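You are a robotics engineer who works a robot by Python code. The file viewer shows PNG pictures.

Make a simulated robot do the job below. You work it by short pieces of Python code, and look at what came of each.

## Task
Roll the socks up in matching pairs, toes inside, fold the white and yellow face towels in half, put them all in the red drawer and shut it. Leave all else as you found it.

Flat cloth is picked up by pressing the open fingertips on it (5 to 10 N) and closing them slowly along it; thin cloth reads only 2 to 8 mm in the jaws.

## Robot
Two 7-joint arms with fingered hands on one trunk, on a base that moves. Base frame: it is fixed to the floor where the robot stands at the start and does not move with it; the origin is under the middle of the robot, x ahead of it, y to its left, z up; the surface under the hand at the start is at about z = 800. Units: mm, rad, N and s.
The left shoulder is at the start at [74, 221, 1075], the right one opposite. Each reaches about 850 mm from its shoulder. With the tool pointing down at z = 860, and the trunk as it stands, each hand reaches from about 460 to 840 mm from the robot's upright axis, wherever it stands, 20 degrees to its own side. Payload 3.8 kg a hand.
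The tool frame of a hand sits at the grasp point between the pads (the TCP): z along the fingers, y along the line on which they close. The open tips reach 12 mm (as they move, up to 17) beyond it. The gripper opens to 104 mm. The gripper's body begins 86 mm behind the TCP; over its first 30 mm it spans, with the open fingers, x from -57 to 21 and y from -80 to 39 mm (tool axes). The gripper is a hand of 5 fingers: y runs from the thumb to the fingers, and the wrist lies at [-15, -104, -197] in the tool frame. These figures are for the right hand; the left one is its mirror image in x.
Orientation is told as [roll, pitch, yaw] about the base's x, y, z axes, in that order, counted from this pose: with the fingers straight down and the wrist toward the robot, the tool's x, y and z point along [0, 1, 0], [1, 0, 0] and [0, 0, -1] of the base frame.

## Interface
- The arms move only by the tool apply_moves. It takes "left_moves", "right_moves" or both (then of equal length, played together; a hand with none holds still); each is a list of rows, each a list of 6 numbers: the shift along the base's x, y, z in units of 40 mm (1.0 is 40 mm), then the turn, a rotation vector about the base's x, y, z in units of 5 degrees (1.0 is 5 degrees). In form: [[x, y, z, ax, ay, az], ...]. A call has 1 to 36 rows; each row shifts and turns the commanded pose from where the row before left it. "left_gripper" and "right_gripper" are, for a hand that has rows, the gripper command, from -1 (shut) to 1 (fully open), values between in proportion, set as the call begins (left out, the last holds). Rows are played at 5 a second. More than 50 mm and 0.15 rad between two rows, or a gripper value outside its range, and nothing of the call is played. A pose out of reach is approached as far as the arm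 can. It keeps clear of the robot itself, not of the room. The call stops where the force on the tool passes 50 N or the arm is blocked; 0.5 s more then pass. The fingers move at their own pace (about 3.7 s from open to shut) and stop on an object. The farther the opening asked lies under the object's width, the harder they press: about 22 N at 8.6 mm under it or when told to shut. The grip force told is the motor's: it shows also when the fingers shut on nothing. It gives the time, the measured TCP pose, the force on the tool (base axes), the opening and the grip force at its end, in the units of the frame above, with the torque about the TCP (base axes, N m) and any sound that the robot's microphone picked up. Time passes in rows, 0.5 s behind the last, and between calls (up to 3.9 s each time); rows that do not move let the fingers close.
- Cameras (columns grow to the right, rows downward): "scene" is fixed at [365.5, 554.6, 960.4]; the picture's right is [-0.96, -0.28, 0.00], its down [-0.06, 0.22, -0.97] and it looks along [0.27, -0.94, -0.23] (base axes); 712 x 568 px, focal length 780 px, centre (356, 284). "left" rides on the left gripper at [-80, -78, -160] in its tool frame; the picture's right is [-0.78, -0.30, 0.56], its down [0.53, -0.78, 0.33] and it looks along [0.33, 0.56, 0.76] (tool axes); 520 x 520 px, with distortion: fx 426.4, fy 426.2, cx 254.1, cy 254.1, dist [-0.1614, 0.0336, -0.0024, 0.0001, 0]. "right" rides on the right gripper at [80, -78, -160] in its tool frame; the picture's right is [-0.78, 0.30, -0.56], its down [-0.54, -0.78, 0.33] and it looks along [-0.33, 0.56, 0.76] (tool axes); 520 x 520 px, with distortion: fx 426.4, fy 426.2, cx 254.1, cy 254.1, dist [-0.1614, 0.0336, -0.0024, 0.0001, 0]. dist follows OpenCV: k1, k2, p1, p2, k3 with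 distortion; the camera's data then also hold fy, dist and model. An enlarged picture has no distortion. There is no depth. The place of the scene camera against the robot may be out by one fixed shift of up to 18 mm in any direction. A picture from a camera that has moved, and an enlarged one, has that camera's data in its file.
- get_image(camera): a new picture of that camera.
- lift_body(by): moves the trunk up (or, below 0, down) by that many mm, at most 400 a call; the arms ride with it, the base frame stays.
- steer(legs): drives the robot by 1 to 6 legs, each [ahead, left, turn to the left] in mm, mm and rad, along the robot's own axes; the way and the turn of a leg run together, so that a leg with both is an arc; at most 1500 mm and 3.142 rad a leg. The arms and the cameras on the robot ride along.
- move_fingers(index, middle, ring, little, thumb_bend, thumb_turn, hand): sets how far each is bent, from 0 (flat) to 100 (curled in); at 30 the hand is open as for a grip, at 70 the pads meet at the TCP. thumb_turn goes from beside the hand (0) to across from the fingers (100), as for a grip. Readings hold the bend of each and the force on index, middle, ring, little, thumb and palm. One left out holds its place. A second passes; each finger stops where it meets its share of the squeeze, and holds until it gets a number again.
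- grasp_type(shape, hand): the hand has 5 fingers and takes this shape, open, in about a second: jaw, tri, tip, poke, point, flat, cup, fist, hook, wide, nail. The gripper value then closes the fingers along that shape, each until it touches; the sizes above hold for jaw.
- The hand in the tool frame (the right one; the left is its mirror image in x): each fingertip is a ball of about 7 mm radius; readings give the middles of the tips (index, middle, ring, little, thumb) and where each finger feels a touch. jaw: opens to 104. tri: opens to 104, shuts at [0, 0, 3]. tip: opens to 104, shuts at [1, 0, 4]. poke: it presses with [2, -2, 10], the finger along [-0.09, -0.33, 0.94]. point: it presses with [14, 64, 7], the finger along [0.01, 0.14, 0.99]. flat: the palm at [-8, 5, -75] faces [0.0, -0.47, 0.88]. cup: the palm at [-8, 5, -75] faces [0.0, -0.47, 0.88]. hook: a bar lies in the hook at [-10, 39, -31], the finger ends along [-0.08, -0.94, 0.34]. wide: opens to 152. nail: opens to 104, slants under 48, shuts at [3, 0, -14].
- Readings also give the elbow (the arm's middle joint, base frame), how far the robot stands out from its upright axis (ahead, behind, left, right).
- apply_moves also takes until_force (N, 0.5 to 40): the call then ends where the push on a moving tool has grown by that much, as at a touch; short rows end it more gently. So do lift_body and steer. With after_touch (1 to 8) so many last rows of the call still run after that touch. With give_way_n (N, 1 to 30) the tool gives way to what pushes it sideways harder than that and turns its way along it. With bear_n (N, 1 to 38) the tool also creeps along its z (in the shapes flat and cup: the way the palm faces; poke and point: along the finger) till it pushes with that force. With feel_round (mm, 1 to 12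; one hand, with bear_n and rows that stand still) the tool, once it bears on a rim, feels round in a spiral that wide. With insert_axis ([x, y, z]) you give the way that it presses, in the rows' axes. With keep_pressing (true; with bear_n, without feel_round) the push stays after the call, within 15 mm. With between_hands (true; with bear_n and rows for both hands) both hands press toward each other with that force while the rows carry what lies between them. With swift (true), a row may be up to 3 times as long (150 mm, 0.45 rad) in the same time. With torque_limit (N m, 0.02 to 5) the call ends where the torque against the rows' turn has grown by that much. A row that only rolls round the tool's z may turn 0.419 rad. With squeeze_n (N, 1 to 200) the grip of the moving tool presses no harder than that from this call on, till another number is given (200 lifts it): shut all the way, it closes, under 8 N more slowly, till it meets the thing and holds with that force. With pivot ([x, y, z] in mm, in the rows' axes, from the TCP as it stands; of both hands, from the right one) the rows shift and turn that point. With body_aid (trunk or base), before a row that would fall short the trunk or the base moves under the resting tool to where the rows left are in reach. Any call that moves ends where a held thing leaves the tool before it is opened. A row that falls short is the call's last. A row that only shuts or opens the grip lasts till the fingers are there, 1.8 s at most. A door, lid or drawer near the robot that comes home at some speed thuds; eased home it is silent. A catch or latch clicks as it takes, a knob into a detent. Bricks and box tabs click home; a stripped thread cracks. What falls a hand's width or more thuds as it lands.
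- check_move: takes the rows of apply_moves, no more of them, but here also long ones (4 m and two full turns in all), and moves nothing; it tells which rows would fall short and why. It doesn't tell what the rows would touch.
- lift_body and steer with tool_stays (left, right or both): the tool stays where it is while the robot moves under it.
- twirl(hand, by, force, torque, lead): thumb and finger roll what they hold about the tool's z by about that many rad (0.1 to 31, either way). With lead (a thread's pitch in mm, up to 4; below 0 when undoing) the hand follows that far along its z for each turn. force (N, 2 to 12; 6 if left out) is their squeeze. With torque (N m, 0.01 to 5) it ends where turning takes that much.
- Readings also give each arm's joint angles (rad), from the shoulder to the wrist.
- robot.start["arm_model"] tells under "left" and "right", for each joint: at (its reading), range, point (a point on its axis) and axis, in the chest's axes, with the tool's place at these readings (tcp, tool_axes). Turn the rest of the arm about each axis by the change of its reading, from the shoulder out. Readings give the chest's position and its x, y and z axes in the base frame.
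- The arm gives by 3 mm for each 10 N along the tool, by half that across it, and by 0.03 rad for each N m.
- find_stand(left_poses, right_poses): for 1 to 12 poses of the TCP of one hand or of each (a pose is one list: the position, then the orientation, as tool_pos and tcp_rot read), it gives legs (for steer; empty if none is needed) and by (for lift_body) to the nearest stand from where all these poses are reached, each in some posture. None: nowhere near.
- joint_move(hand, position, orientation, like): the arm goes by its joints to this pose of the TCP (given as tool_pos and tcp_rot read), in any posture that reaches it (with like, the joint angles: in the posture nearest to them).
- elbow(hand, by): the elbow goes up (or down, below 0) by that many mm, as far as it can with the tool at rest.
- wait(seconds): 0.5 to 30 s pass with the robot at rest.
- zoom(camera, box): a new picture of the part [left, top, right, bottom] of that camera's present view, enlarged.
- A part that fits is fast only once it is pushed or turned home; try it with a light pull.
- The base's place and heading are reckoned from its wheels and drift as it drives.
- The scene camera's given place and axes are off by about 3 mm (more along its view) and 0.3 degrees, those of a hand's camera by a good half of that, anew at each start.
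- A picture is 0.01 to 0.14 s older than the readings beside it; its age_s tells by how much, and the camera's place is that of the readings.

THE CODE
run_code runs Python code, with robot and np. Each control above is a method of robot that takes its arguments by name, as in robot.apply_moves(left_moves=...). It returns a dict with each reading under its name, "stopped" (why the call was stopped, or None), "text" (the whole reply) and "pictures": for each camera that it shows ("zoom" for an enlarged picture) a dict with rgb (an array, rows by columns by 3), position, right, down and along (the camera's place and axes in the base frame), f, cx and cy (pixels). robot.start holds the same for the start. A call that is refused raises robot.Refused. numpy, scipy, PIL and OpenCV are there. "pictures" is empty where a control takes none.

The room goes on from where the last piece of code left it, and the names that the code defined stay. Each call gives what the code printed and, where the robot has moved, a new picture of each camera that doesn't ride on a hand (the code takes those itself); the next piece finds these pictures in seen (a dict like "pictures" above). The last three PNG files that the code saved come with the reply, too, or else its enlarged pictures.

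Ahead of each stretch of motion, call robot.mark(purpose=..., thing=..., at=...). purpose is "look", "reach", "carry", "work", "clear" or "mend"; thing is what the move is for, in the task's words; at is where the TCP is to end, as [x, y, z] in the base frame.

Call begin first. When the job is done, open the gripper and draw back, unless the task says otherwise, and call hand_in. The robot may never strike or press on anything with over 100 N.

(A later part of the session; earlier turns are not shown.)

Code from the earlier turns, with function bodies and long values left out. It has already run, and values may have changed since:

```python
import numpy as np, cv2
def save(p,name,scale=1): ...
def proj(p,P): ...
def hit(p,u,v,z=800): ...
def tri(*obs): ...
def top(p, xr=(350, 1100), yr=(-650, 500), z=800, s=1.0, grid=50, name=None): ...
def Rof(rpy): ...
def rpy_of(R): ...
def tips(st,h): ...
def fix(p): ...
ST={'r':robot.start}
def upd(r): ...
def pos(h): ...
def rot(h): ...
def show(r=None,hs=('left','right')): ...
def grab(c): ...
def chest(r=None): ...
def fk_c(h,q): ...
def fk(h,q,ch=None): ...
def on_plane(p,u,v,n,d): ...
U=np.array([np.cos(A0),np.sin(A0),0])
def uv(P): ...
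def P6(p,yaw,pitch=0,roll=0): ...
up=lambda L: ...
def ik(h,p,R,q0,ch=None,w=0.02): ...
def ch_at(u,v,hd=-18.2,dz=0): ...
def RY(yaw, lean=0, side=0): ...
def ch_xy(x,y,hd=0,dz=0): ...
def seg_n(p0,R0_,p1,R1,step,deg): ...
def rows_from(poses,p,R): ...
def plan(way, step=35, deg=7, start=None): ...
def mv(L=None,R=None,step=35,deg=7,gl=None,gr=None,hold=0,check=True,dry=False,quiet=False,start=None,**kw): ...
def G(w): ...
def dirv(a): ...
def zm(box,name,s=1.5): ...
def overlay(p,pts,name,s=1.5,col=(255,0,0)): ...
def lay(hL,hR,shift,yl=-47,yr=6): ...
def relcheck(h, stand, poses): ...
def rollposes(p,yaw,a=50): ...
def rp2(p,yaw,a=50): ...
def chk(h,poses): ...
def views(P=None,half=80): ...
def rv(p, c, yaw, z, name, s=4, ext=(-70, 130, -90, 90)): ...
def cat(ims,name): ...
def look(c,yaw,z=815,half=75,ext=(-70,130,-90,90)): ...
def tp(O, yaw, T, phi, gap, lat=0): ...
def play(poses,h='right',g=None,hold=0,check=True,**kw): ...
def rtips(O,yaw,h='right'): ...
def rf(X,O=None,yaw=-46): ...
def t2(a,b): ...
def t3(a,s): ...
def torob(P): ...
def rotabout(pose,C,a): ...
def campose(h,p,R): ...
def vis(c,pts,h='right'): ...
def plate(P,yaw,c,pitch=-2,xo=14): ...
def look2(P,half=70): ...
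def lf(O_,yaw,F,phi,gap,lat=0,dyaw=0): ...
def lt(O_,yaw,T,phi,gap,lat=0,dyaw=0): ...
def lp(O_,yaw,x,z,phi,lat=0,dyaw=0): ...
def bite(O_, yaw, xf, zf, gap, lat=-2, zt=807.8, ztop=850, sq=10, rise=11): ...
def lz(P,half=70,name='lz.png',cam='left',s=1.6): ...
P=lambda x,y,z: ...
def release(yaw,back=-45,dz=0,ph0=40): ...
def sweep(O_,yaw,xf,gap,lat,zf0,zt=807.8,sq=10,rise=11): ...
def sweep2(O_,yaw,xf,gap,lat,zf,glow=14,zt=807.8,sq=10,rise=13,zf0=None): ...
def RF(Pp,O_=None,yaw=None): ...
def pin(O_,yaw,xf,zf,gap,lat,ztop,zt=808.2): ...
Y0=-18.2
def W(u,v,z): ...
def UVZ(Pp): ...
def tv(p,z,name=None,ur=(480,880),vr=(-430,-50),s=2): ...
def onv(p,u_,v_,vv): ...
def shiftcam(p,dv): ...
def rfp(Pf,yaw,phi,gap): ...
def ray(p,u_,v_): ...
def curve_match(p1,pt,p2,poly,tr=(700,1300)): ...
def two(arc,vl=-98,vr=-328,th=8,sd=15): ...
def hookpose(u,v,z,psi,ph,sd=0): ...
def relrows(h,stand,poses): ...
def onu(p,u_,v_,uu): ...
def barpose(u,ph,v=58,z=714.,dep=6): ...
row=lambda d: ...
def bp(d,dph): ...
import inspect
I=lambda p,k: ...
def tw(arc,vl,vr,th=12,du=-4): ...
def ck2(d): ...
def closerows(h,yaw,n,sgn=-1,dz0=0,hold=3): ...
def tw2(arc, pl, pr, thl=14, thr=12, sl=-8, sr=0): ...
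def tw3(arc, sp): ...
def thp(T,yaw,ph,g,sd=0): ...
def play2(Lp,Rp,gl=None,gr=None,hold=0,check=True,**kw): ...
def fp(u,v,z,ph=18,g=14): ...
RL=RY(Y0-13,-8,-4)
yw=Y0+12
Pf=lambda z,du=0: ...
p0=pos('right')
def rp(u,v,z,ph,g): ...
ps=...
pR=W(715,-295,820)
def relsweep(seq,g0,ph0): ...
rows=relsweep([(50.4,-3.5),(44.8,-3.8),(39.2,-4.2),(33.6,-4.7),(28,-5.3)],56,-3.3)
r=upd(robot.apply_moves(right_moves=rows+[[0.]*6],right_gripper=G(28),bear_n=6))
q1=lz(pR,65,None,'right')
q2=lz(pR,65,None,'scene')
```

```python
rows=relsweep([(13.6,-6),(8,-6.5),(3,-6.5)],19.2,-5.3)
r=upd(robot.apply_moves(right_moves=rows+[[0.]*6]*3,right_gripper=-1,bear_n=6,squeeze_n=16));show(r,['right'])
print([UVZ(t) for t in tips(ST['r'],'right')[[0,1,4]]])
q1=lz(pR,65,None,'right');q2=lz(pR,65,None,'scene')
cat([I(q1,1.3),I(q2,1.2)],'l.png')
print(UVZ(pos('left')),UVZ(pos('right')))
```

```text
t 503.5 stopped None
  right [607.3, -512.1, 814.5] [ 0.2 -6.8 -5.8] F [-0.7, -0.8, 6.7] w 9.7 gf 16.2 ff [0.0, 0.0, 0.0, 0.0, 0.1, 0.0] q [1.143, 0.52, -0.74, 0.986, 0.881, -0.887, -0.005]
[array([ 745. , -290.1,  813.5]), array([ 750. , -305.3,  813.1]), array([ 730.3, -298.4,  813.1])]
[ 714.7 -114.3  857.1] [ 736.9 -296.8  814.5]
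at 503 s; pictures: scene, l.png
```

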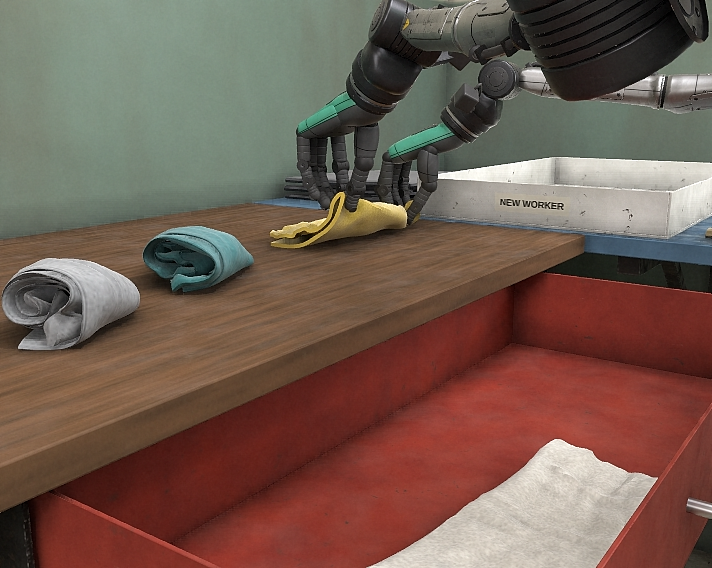

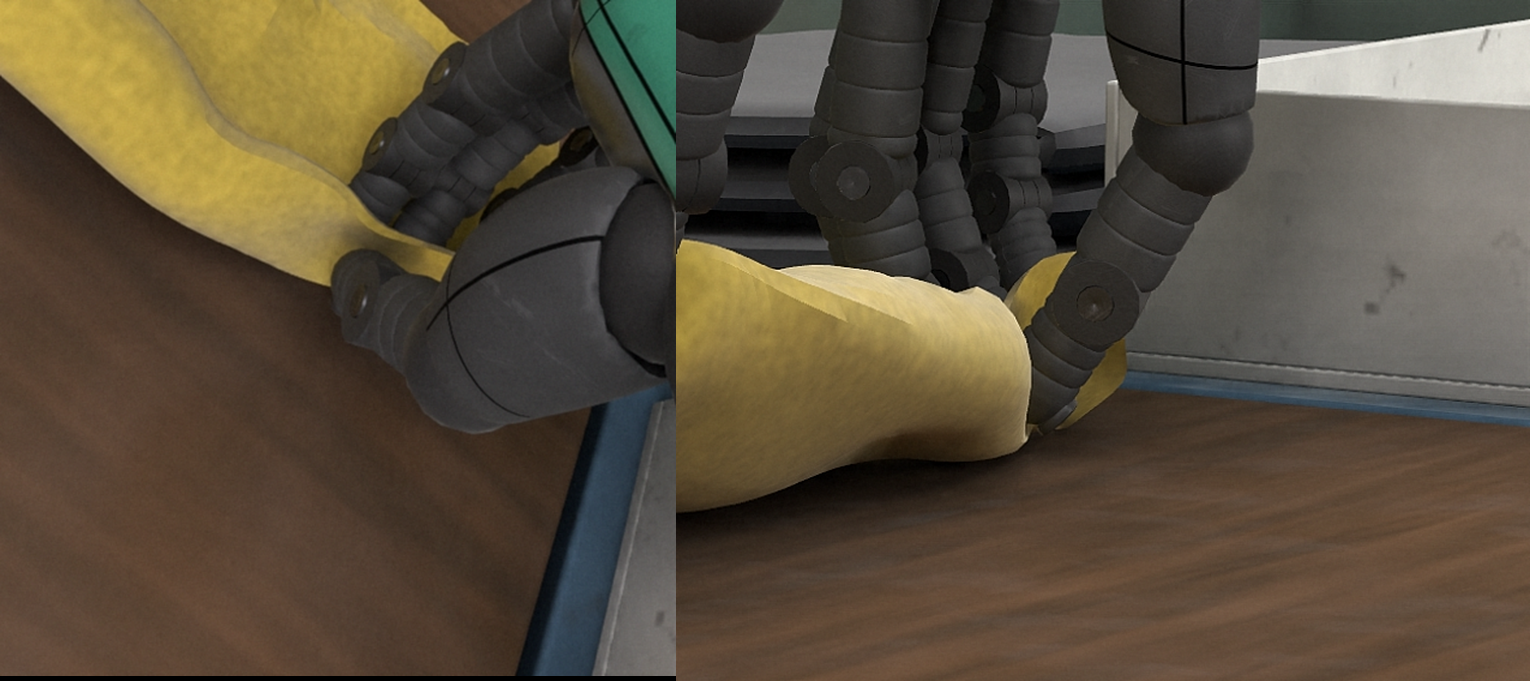

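```python
robot.mark(purpose="carry",thing="yellow face towel",at=[float(x) for x in W(365,-12,690)])
RR=RY(yw,-7)
L=[(W(716,-113,860),RL),(W(718,-110,870),RL),(W(712,-107,900),RL),(W(680,-95,935),RY(Y0-13,-6,-3)),(W(620,-65,942),RY(Y0-13,-4,-2))]
R=[(W(736,-297,828),RR),(W(730,-296,850),RR),(W(716,-293,882),RR),(W(682,-280,917),RY(yw,-6)),(W(620,-250,924),RY(yw,-4))]
mv(L=L,R=R,step=[8,12,18,22,28],hold=1)
print(UVZ(pos('left')),UVZ(pos('right')),UVZ(np.array(ST['r']['left_elbow'])),UVZ(np.array(ST['r']['right_elbow'])))
a=grab('left');b=grab('right');cat([I(a,1.4),I(b,1.4)],'l.png')
lz(W(625,-150,880),150,'z.png','scene',1.3)
```

```text
t 506.7 stopped None
  left [569.3, -256.4, 941.7] [ -2.4  -3.8 -31.1] F [0.2, -0.7, -0.7] w 0.0 gf 16.1 ff [0.0, 0.1, 0.1, 0.1, 0.1, 0.1] q [1.361, 0.29, -1.052, 1.517, 0.67, -1.4, 0.801]
  right [510.7, -430.9, 919.3] [ 0.1 -3.7 -6.5] F [0.9, -0.6, -0.7] w 8.6 gf 15.5 ff [0.1, 0.1, 0.1, 0.0, 0.0, 0.0] q [1.04, 0.775, -0.674, 1.73, 0.833, -1.311, 0.41]
[620.9 -65.8 941.7] [ 619.7 -249.8  919.3] [ 336.2  242.  1028.1] [ 244.4 -449.2  996. ]
at 508 s; pictures: scene, l.png, z.png
```

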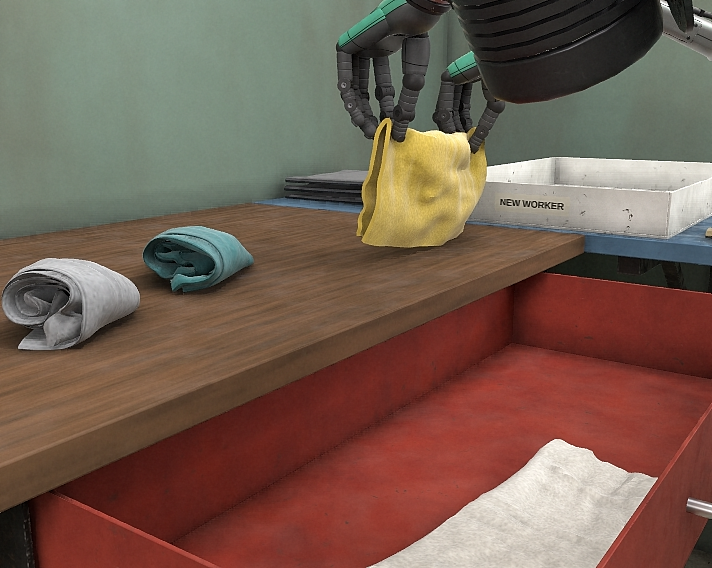

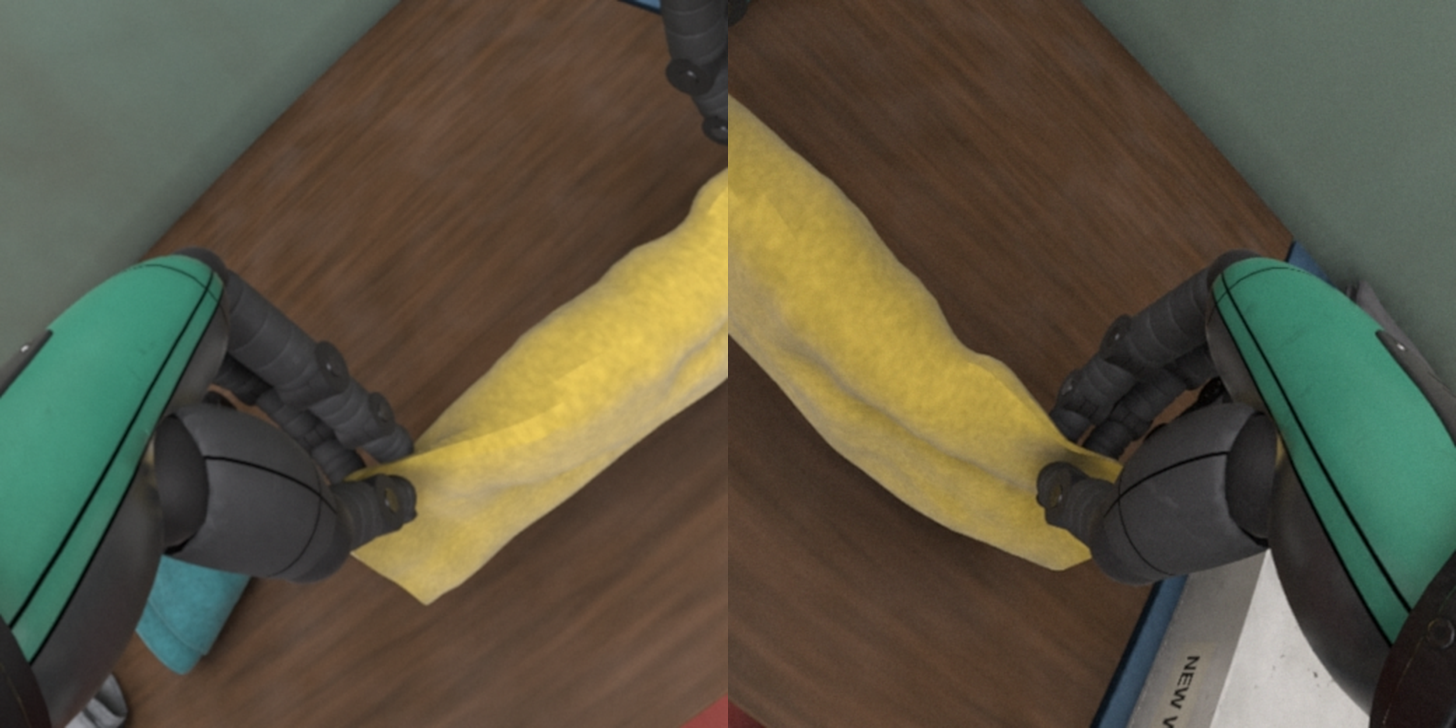

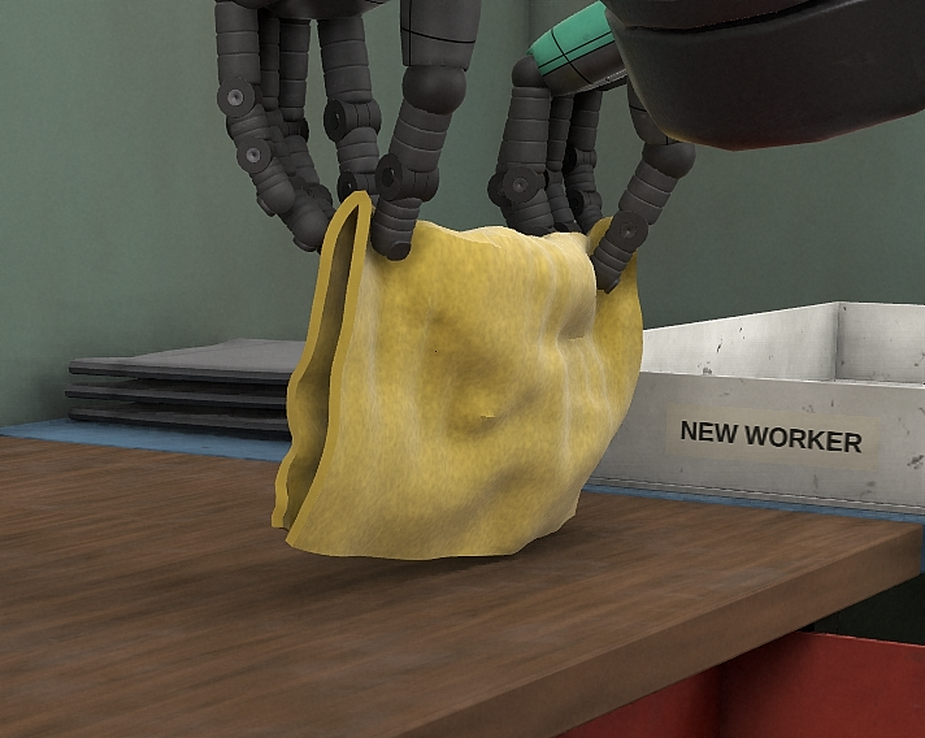

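```python
q=lz(W(625,-230,865),85,'z.png','scene',1.5)
q1=lz(W(615,-230,860),100,None,'right');q2=lz(W(615,-200,850),100,None,'left')
cat([I(q1,1.4),I(q2,1.4)],'l.png')
for P_ in [W(620,-250,919),W(620,-285,800),W(640,-285,800),W(660,-285,800),W(620,-200,800),W(620,-150,800),W(620,-66,800)]: print(UVZ(P_),(proj(q,P_)*1.5).round())
```

```text
[ 620. -250.  919.] [616. 146.]
[ 620. -285.  800.] [672. 719.]
[ 640. -285.  800.] [586. 710.]
[ 660. -285.  800.] [501. 701.]
[ 620. -200.  800.] [481. 779.]
[ 620. -150.  800.] [355. 818.]
[620. -66. 800.] [116. 893.]
at 508 s; pictures: z.png, l.png
```

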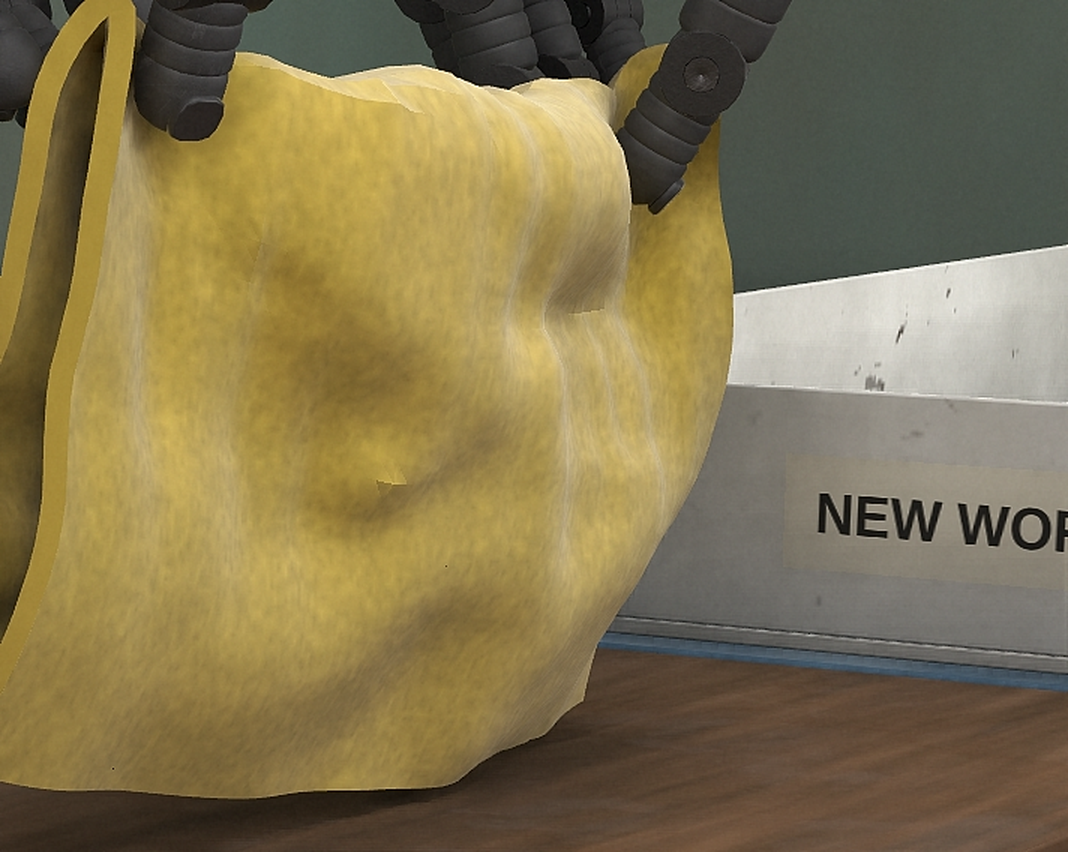

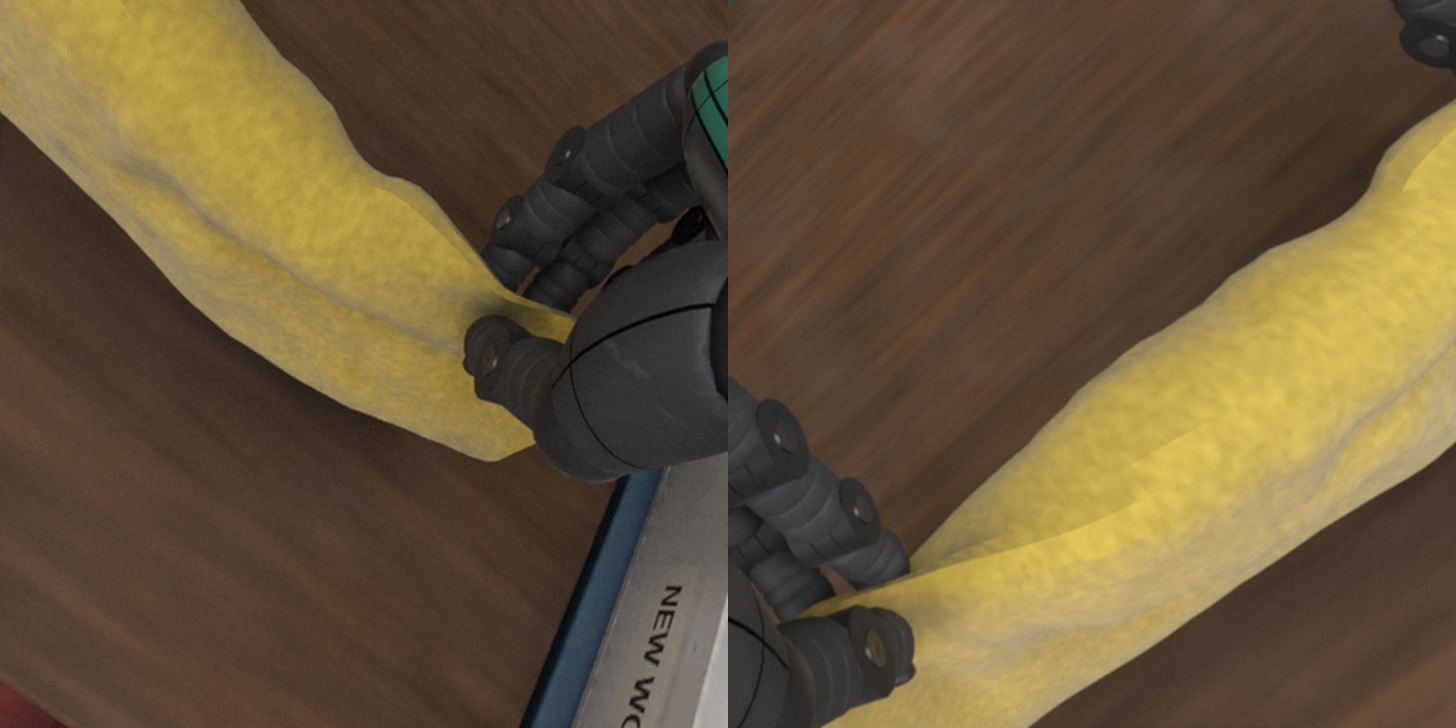

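```python
def LR(seq,vl=-12,spv=185,thl=13,thr=12):
    return dict(L=[(W(s[0],s[5] if len(s)>5 else vl,668+s[1]),RY(Y0-thl,s[4])) for s in seq],R=[(W(s[2],(s[5] if len(s)>5 else vl)-spv,670+s[3]),RY(Y0+thr,s[4])) for s in seq])
seq=[(540,277,540,258,-4,-36),(470,268,470,252,-6,-16),(447,232,447,220,-9,-12),(448,190,448,184,-11,-12),(450,152,450,150,-12,-12)]
rest=[(449,135,450,130,-12),(447,122,448,116,-12),(440,112,446,102,-12),(430,102,444,90,-12),(418,88,436,78,-11),(402,68,424,62,-10),(387,46,410,43,-8),(375,26,399,26,-6),(372,19,396,19,-6)]
print(ck2(LR(seq+rest))[:400])
mv(**LR(seq),step=26,hold=1)
print(UVZ(pos('left')),UVZ(pos('right')),UVZ(np.array(ST['r']['left_elbow'])),UVZ(np.array(ST['r']['right_elbow'])))
a=grab('left');b=grab('right');cat([I(a,1.4),I(b,1.4)],'l.png')
lz(W(455,-110,745),150,'z.png','scene',1.3)
```

```text
every row is in reach
left fingertips at the last pose, as now bent (base frame): [[350.0, -137.0, 683.0], [361.0, -121.0, 683.0], [364.0, -103.0, 688.0], [373.0, -91.0, 700.0], [340.0, -123.0, 682.0]]
right fingertips at the last pose, as now bent (base frame): [[326.0, -307.0, 688.0], [325.0, -324.0, 687.0], [318.0, -340.0, 690.0], [317.0, -355.0, 702.0], [308.0, -311.0, 688.0]]
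t 510.7 stopped None
  left [423.2, -151.8, 819.9] [  0.1 -12.  -31.5] F [0.0, -0.6, -0.7] w 0.0 gf 16.2 ff [0.1, 0.0, 0.0, 0.1, 0.1, 0.1] q [0.955, 0.716, -1.285, 2.26, 0.168, -1.388, 1.197]
  right [365.4, -328.3, 820.1] [ -0.3 -12.2  -6. ] F [0.7, -0.8, -0.4] w 8.6 gf 16.2 ff [0.0, 0.1, 0.0, 0.0, 0.1, 0.0] q [0.468, 1.119, -0.745, 2.393, 0.297, -1.075, 0.983]
[449.4 -12.  819.9] [ 449.7 -197.7  820.1] [239.3 354.4 958.9] [ 122.7 -511.5  989.2]
at 511 s; pictures: scene, l.png, z.png
```

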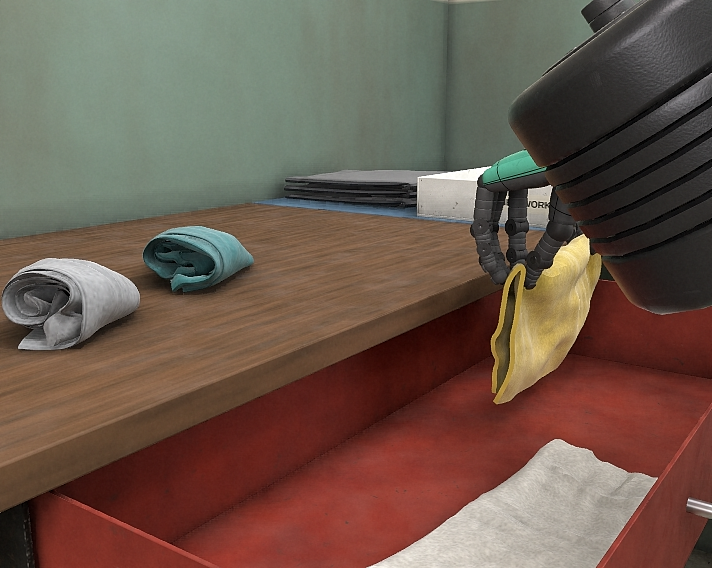

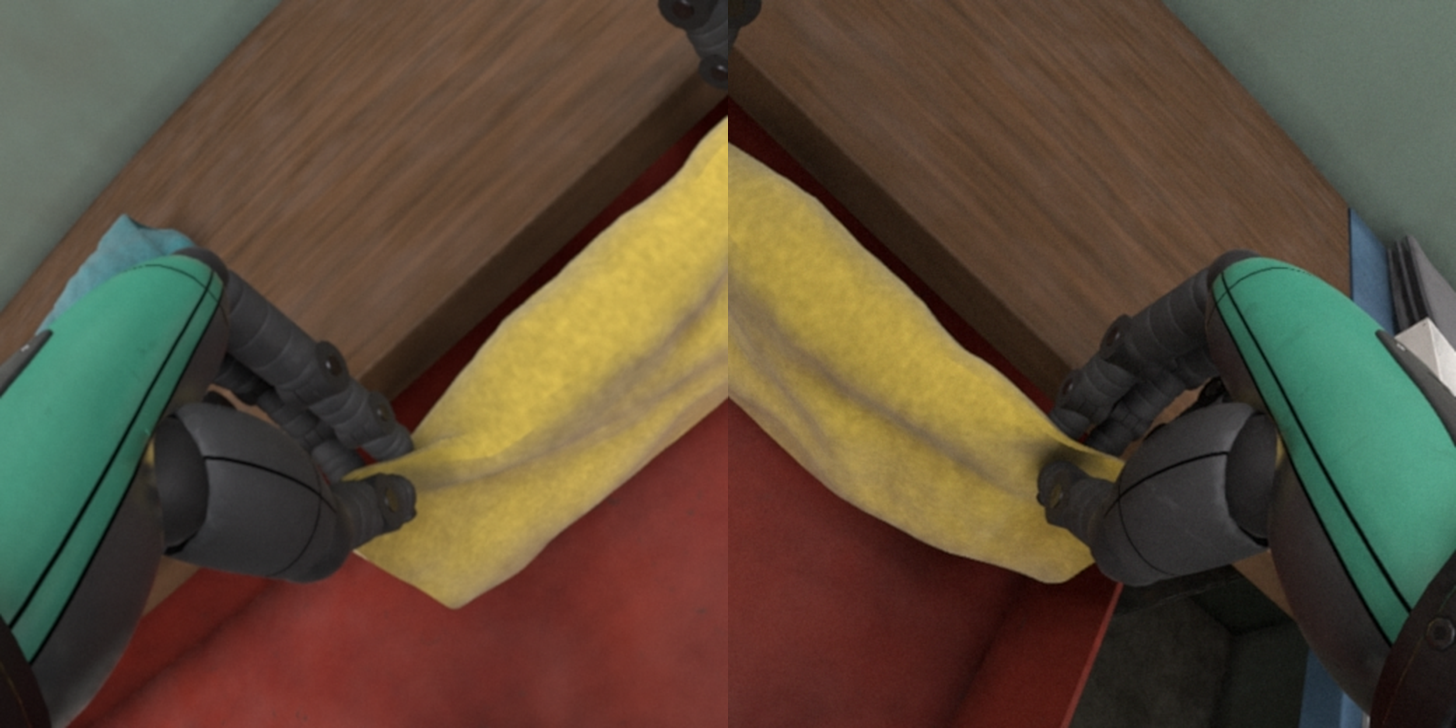

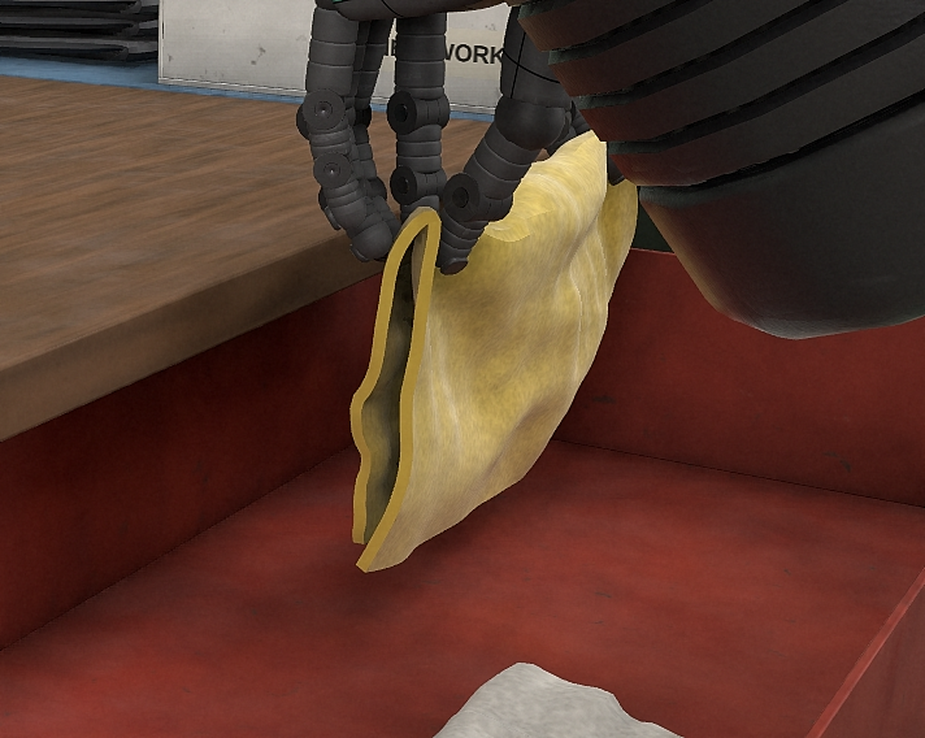

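```python
mv(**LR(rest[:6]),step=12,hold=0)
print(UVZ(pos('left')),UVZ(pos('right')),UVZ(np.array(ST['r']['left_elbow'])),UVZ(np.array(ST['r']['right_elbow'])))
a=grab('left');b=grab('right');cat([I(a,1.4),I(b,1.4)],'l.png')
lz(W(445,-110,705),150,'z.png','scene',1.3)
cat([tv(a,678,None,ur=(300,560),vr=(-290,60),s=2),tv(b,680,None,ur=(300,560),vr=(-290,60),s=2)],'t.png')
```

```text
t 514.1 stopped None
  left [378.6, -136.3, 736.1] [  0.1 -10.6 -30.9] F [0.1, -0.7, -0.5] w 0.0 gf 15.9 ff [0.0, 0.0, 0.2, 0.1, 0.0, 0.1] q [0.813, 0.728, -1.44, 2.218, -0.075, -1.318, 1.33]
  right [341.5, -319.5, 732.3] [ -0.1 -10.1  -6.1] F [0.7, -0.6, -0.5] w 8.4 gf 15.6 ff [0.0, 0.0, 0.0, 0.0, 0.0, 0.1] q [0.3, 1.061, -0.824, 2.279, 0.059, -0.949, 1.052]
[402.2 -11.2 736.1] [ 424.2 -196.9  732.3] [210.2 356.6 933.1] [ 100.8 -501.6  963. ]
at 514 s; pictures: scene, l.png, z.png, t.png
```

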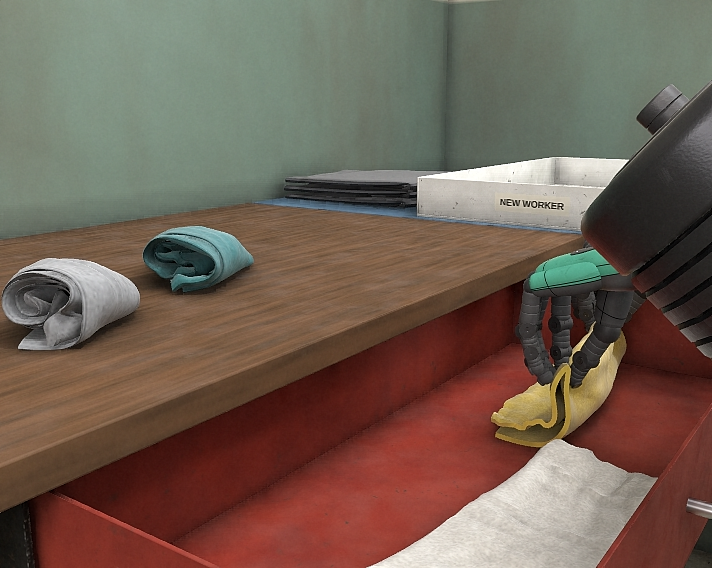

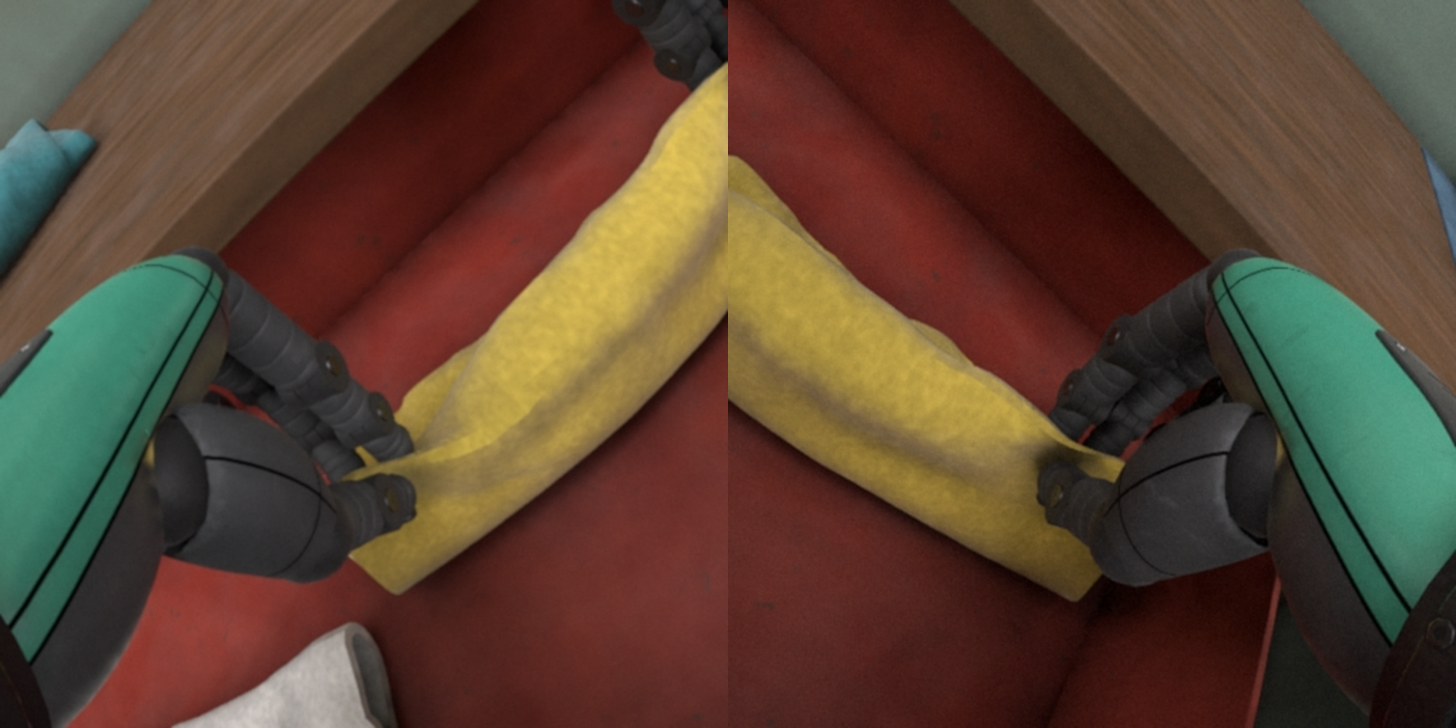

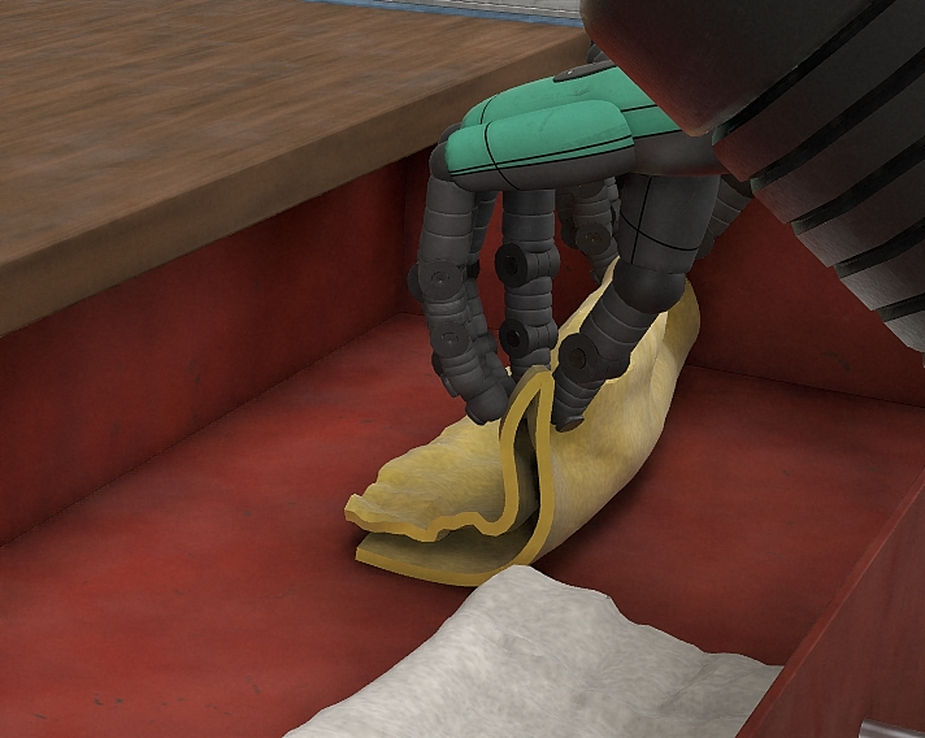

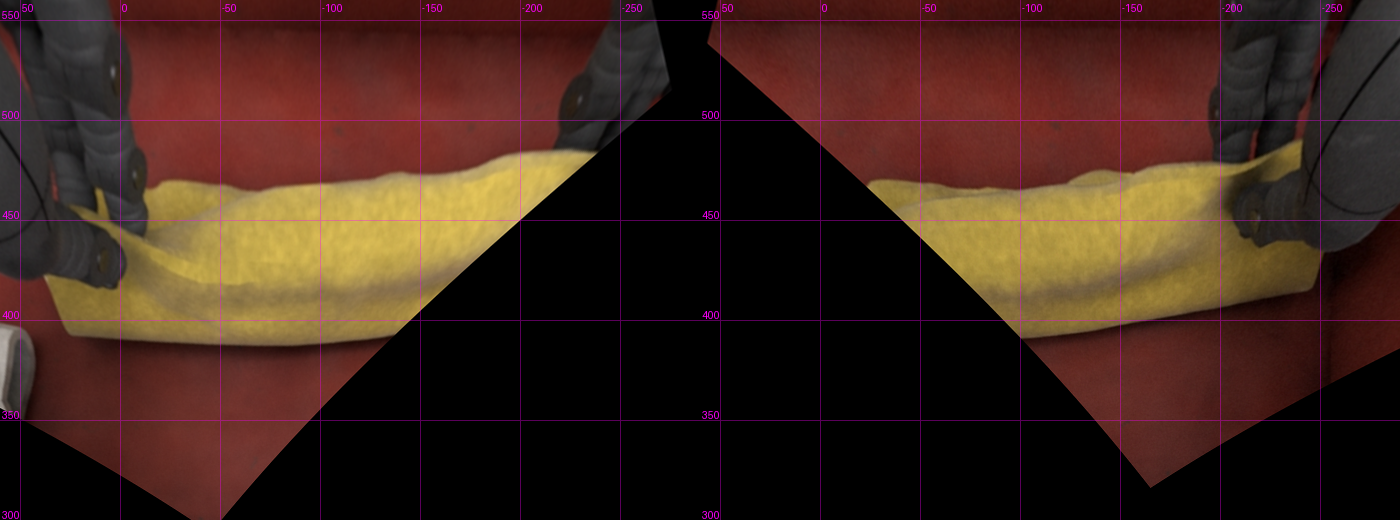

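```python
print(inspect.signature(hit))
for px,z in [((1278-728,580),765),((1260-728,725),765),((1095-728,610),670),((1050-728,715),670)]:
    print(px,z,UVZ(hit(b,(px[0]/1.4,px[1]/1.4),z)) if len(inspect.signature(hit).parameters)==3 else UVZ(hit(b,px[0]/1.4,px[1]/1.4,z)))
print([UVZ(t) for t in tips(ST['r'],'right')])
```

```text
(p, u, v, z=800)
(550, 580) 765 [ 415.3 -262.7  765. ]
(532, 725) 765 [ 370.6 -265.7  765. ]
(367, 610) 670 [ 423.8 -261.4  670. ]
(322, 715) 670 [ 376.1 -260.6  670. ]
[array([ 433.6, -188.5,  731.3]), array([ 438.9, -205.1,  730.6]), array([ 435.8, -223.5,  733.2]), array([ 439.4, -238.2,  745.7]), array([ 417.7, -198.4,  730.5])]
at 514 s; pictures: none, as the robot has not moved
```

```python
mv(**LR([(388,58,414,54,-9,-9),(372,42,402,41,-8,-6),(364,30,395,32,-7,-5)]),step=11,hold=0)
print(UVZ(pos('left')),UVZ(pos('right')),UVZ(np.array(ST['r']['left_elbow'])),UVZ(np.array(ST['r']['right_elbow'])))
a=grab('left');b=grab('right');cat([I(a,1.4),I(b,1.4)],'l.png')
lz(W(425,-110,695),130,'z.png','scene',1.3)
cat([tv(a,678,None,ur=(300,560),vr=(-290,60),s=2),tv(b,680,None,ur=(300,560),vr=(-290,60),s=2)],'t.png')
```

```text
t 515.9 stopped None
  left [344.4, -118.7, 697.4] [  0.   -6.7 -31.4] F [-0.1, -0.8, -0.3] w 0.0 gf 15.9 ff [0.0, 0.1, 0.1, 0.0, 0.1, 0.0] q [0.733, 0.745, -1.485, 2.208, -0.126, -1.299, 1.358]
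  right [316.0, -304.3, 702.0] [ 0.3 -6.6 -6.2] F [0.6, -0.8, -0.2] w 8.4 gf 16.2 ff [0.0, 0.0, 0.0, 0.0, 0.0, 0.1] q [0.265, 1.045, -0.883, 2.267, 0.017, -0.962, 1.082]
[364.2  -5.2 697.4] [ 395.2 -190.4  702. ] [191.7 361.  923. ] [  94.3 -498.6  957. ]
at 516 s; pictures: scene, l.png, z.png, t.png
```

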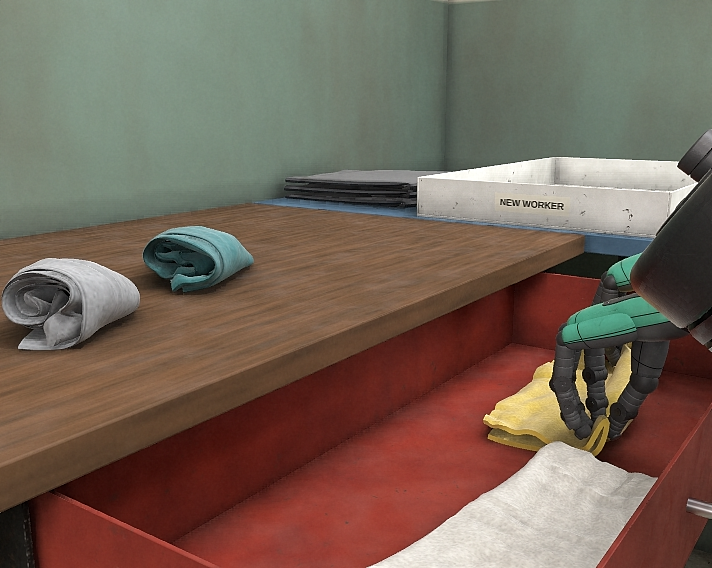

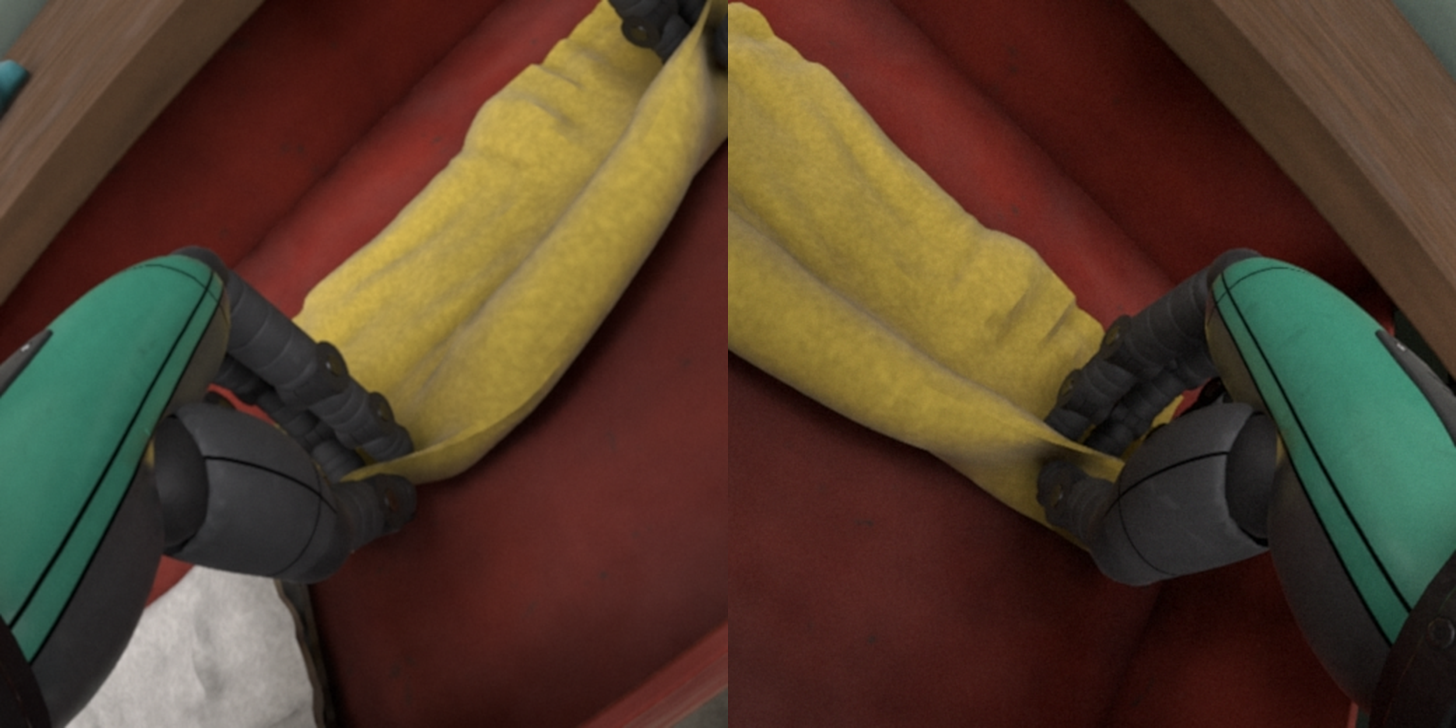

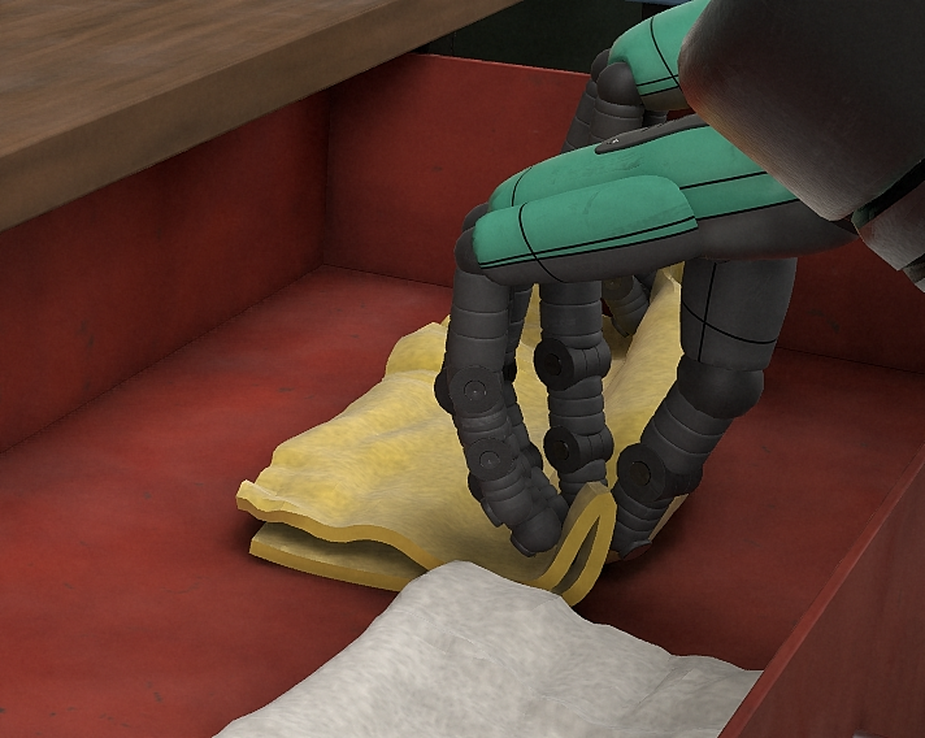

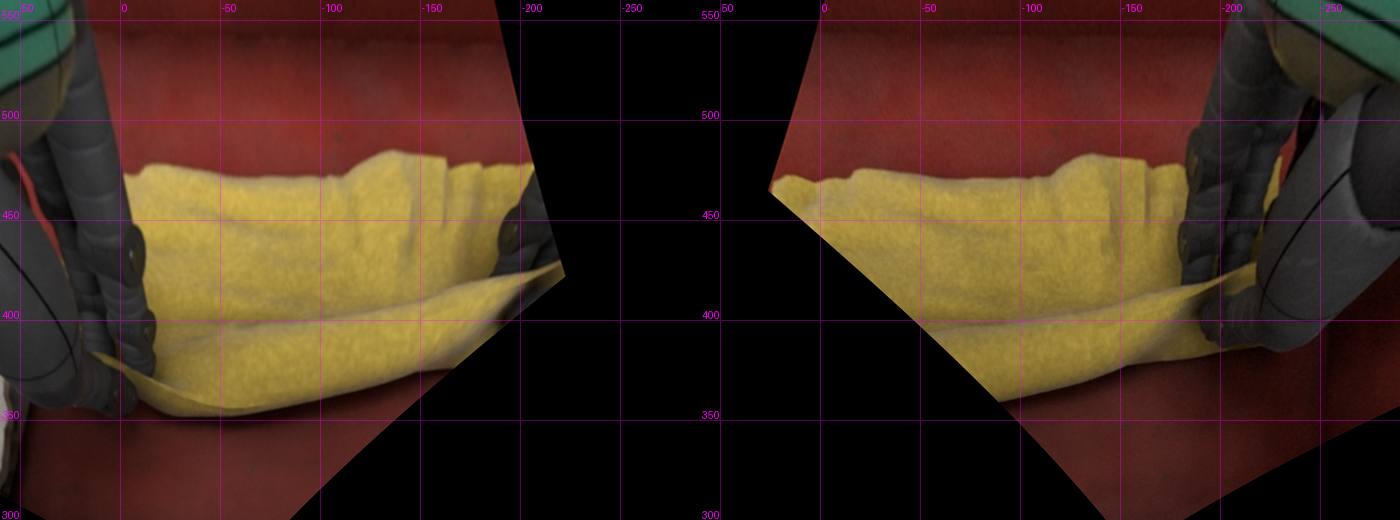

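```python
mv(**LR([(360,20,390,23,-6,-5)]),step=7,hold=0,quiet=True)
robot.mark(purpose="clear",thing="yellow face towel",at=[float(x) for x in W(350,-5,700)])
FL=tips(ST['r'],'left')[[0,1]].mean(0);FR=tips(ST['r'],'right')[[0,1]].mean(0);print(UVZ(FL),UVZ(FR))
def fpose(F,yaw,ph,g,sx):
    p_,R_=rfp(F,yaw,ph,g);return (p_+R_@np.array([sx,0,0]),R_)
Lp=[];Rp=[]
for k in range(1,8):
    ph=-6+1.6*k;gl_=min(36,5.6*k);gr_=min(44,8+5.6*k)
    Lp.append(fpose(FL-U*0.4*k+[0,0,0.5*k],Y0-13,ph,gl_,-2.6));Rp.append(fpose(FR-U*0.4*k+[0,0,0.5*k],Y0+12,ph,gr_,2.6))
play2(Lp,Rp,36,44)
for h in('left','right'): print(h,[UVZ(t) for t in tips(ST['r'],h)[[0,1,4]]])
a=grab('left');b=grab('right');cat([I(a,1.4),I(b,1.4)],'l.png')
lz(W(400,-110,695),130,'z.png','scene',1.3)
cat([tv(a,680,None,ur=(280,540),vr=(-290,60),s=2),tv(b,682,None,ur=(280,540),vr=(-290,60),s=2)],'t.png')
```

```text
[365.5  -5.2 685.2] [ 402.2 -189.6  691.4]
t 518.8 stopped None
  left [320.2, -107.1, 694.3] [  0.1   5.5 -31. ] F [0.0, -0.5, -0.2] w 36.7 gf 0.0 ff [0.1, 0.0, 0.0, 0.1, 0.0, 0.0] q [0.766, 0.721, -1.449, 2.217, 0.15, -1.395, 1.281]
  right [291.9, -299.3, 701.6] [-0.4  4.9 -6.5] F [0.5, -1.0, -0.5] w 43.7 gf 0.0 ff [0.0, 0.0, 0.1, 0.0, 0.0, 0.0] q [0.344, 1.025, -0.89, 2.283, 0.272, -1.141, 0.955]
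left [array([359.4, -13.7, 687.8]), array([363.8,   3. , 688.9]), array([311.6,   4.3, 693.9])]
right [array([ 396.9, -181.8,  695. ]), array([ 401. , -198.4,  695.2]), array([ 341.2, -199.5,  701.6])]
at 519 s; pictures: scene, l.png, z.png, t.png
```

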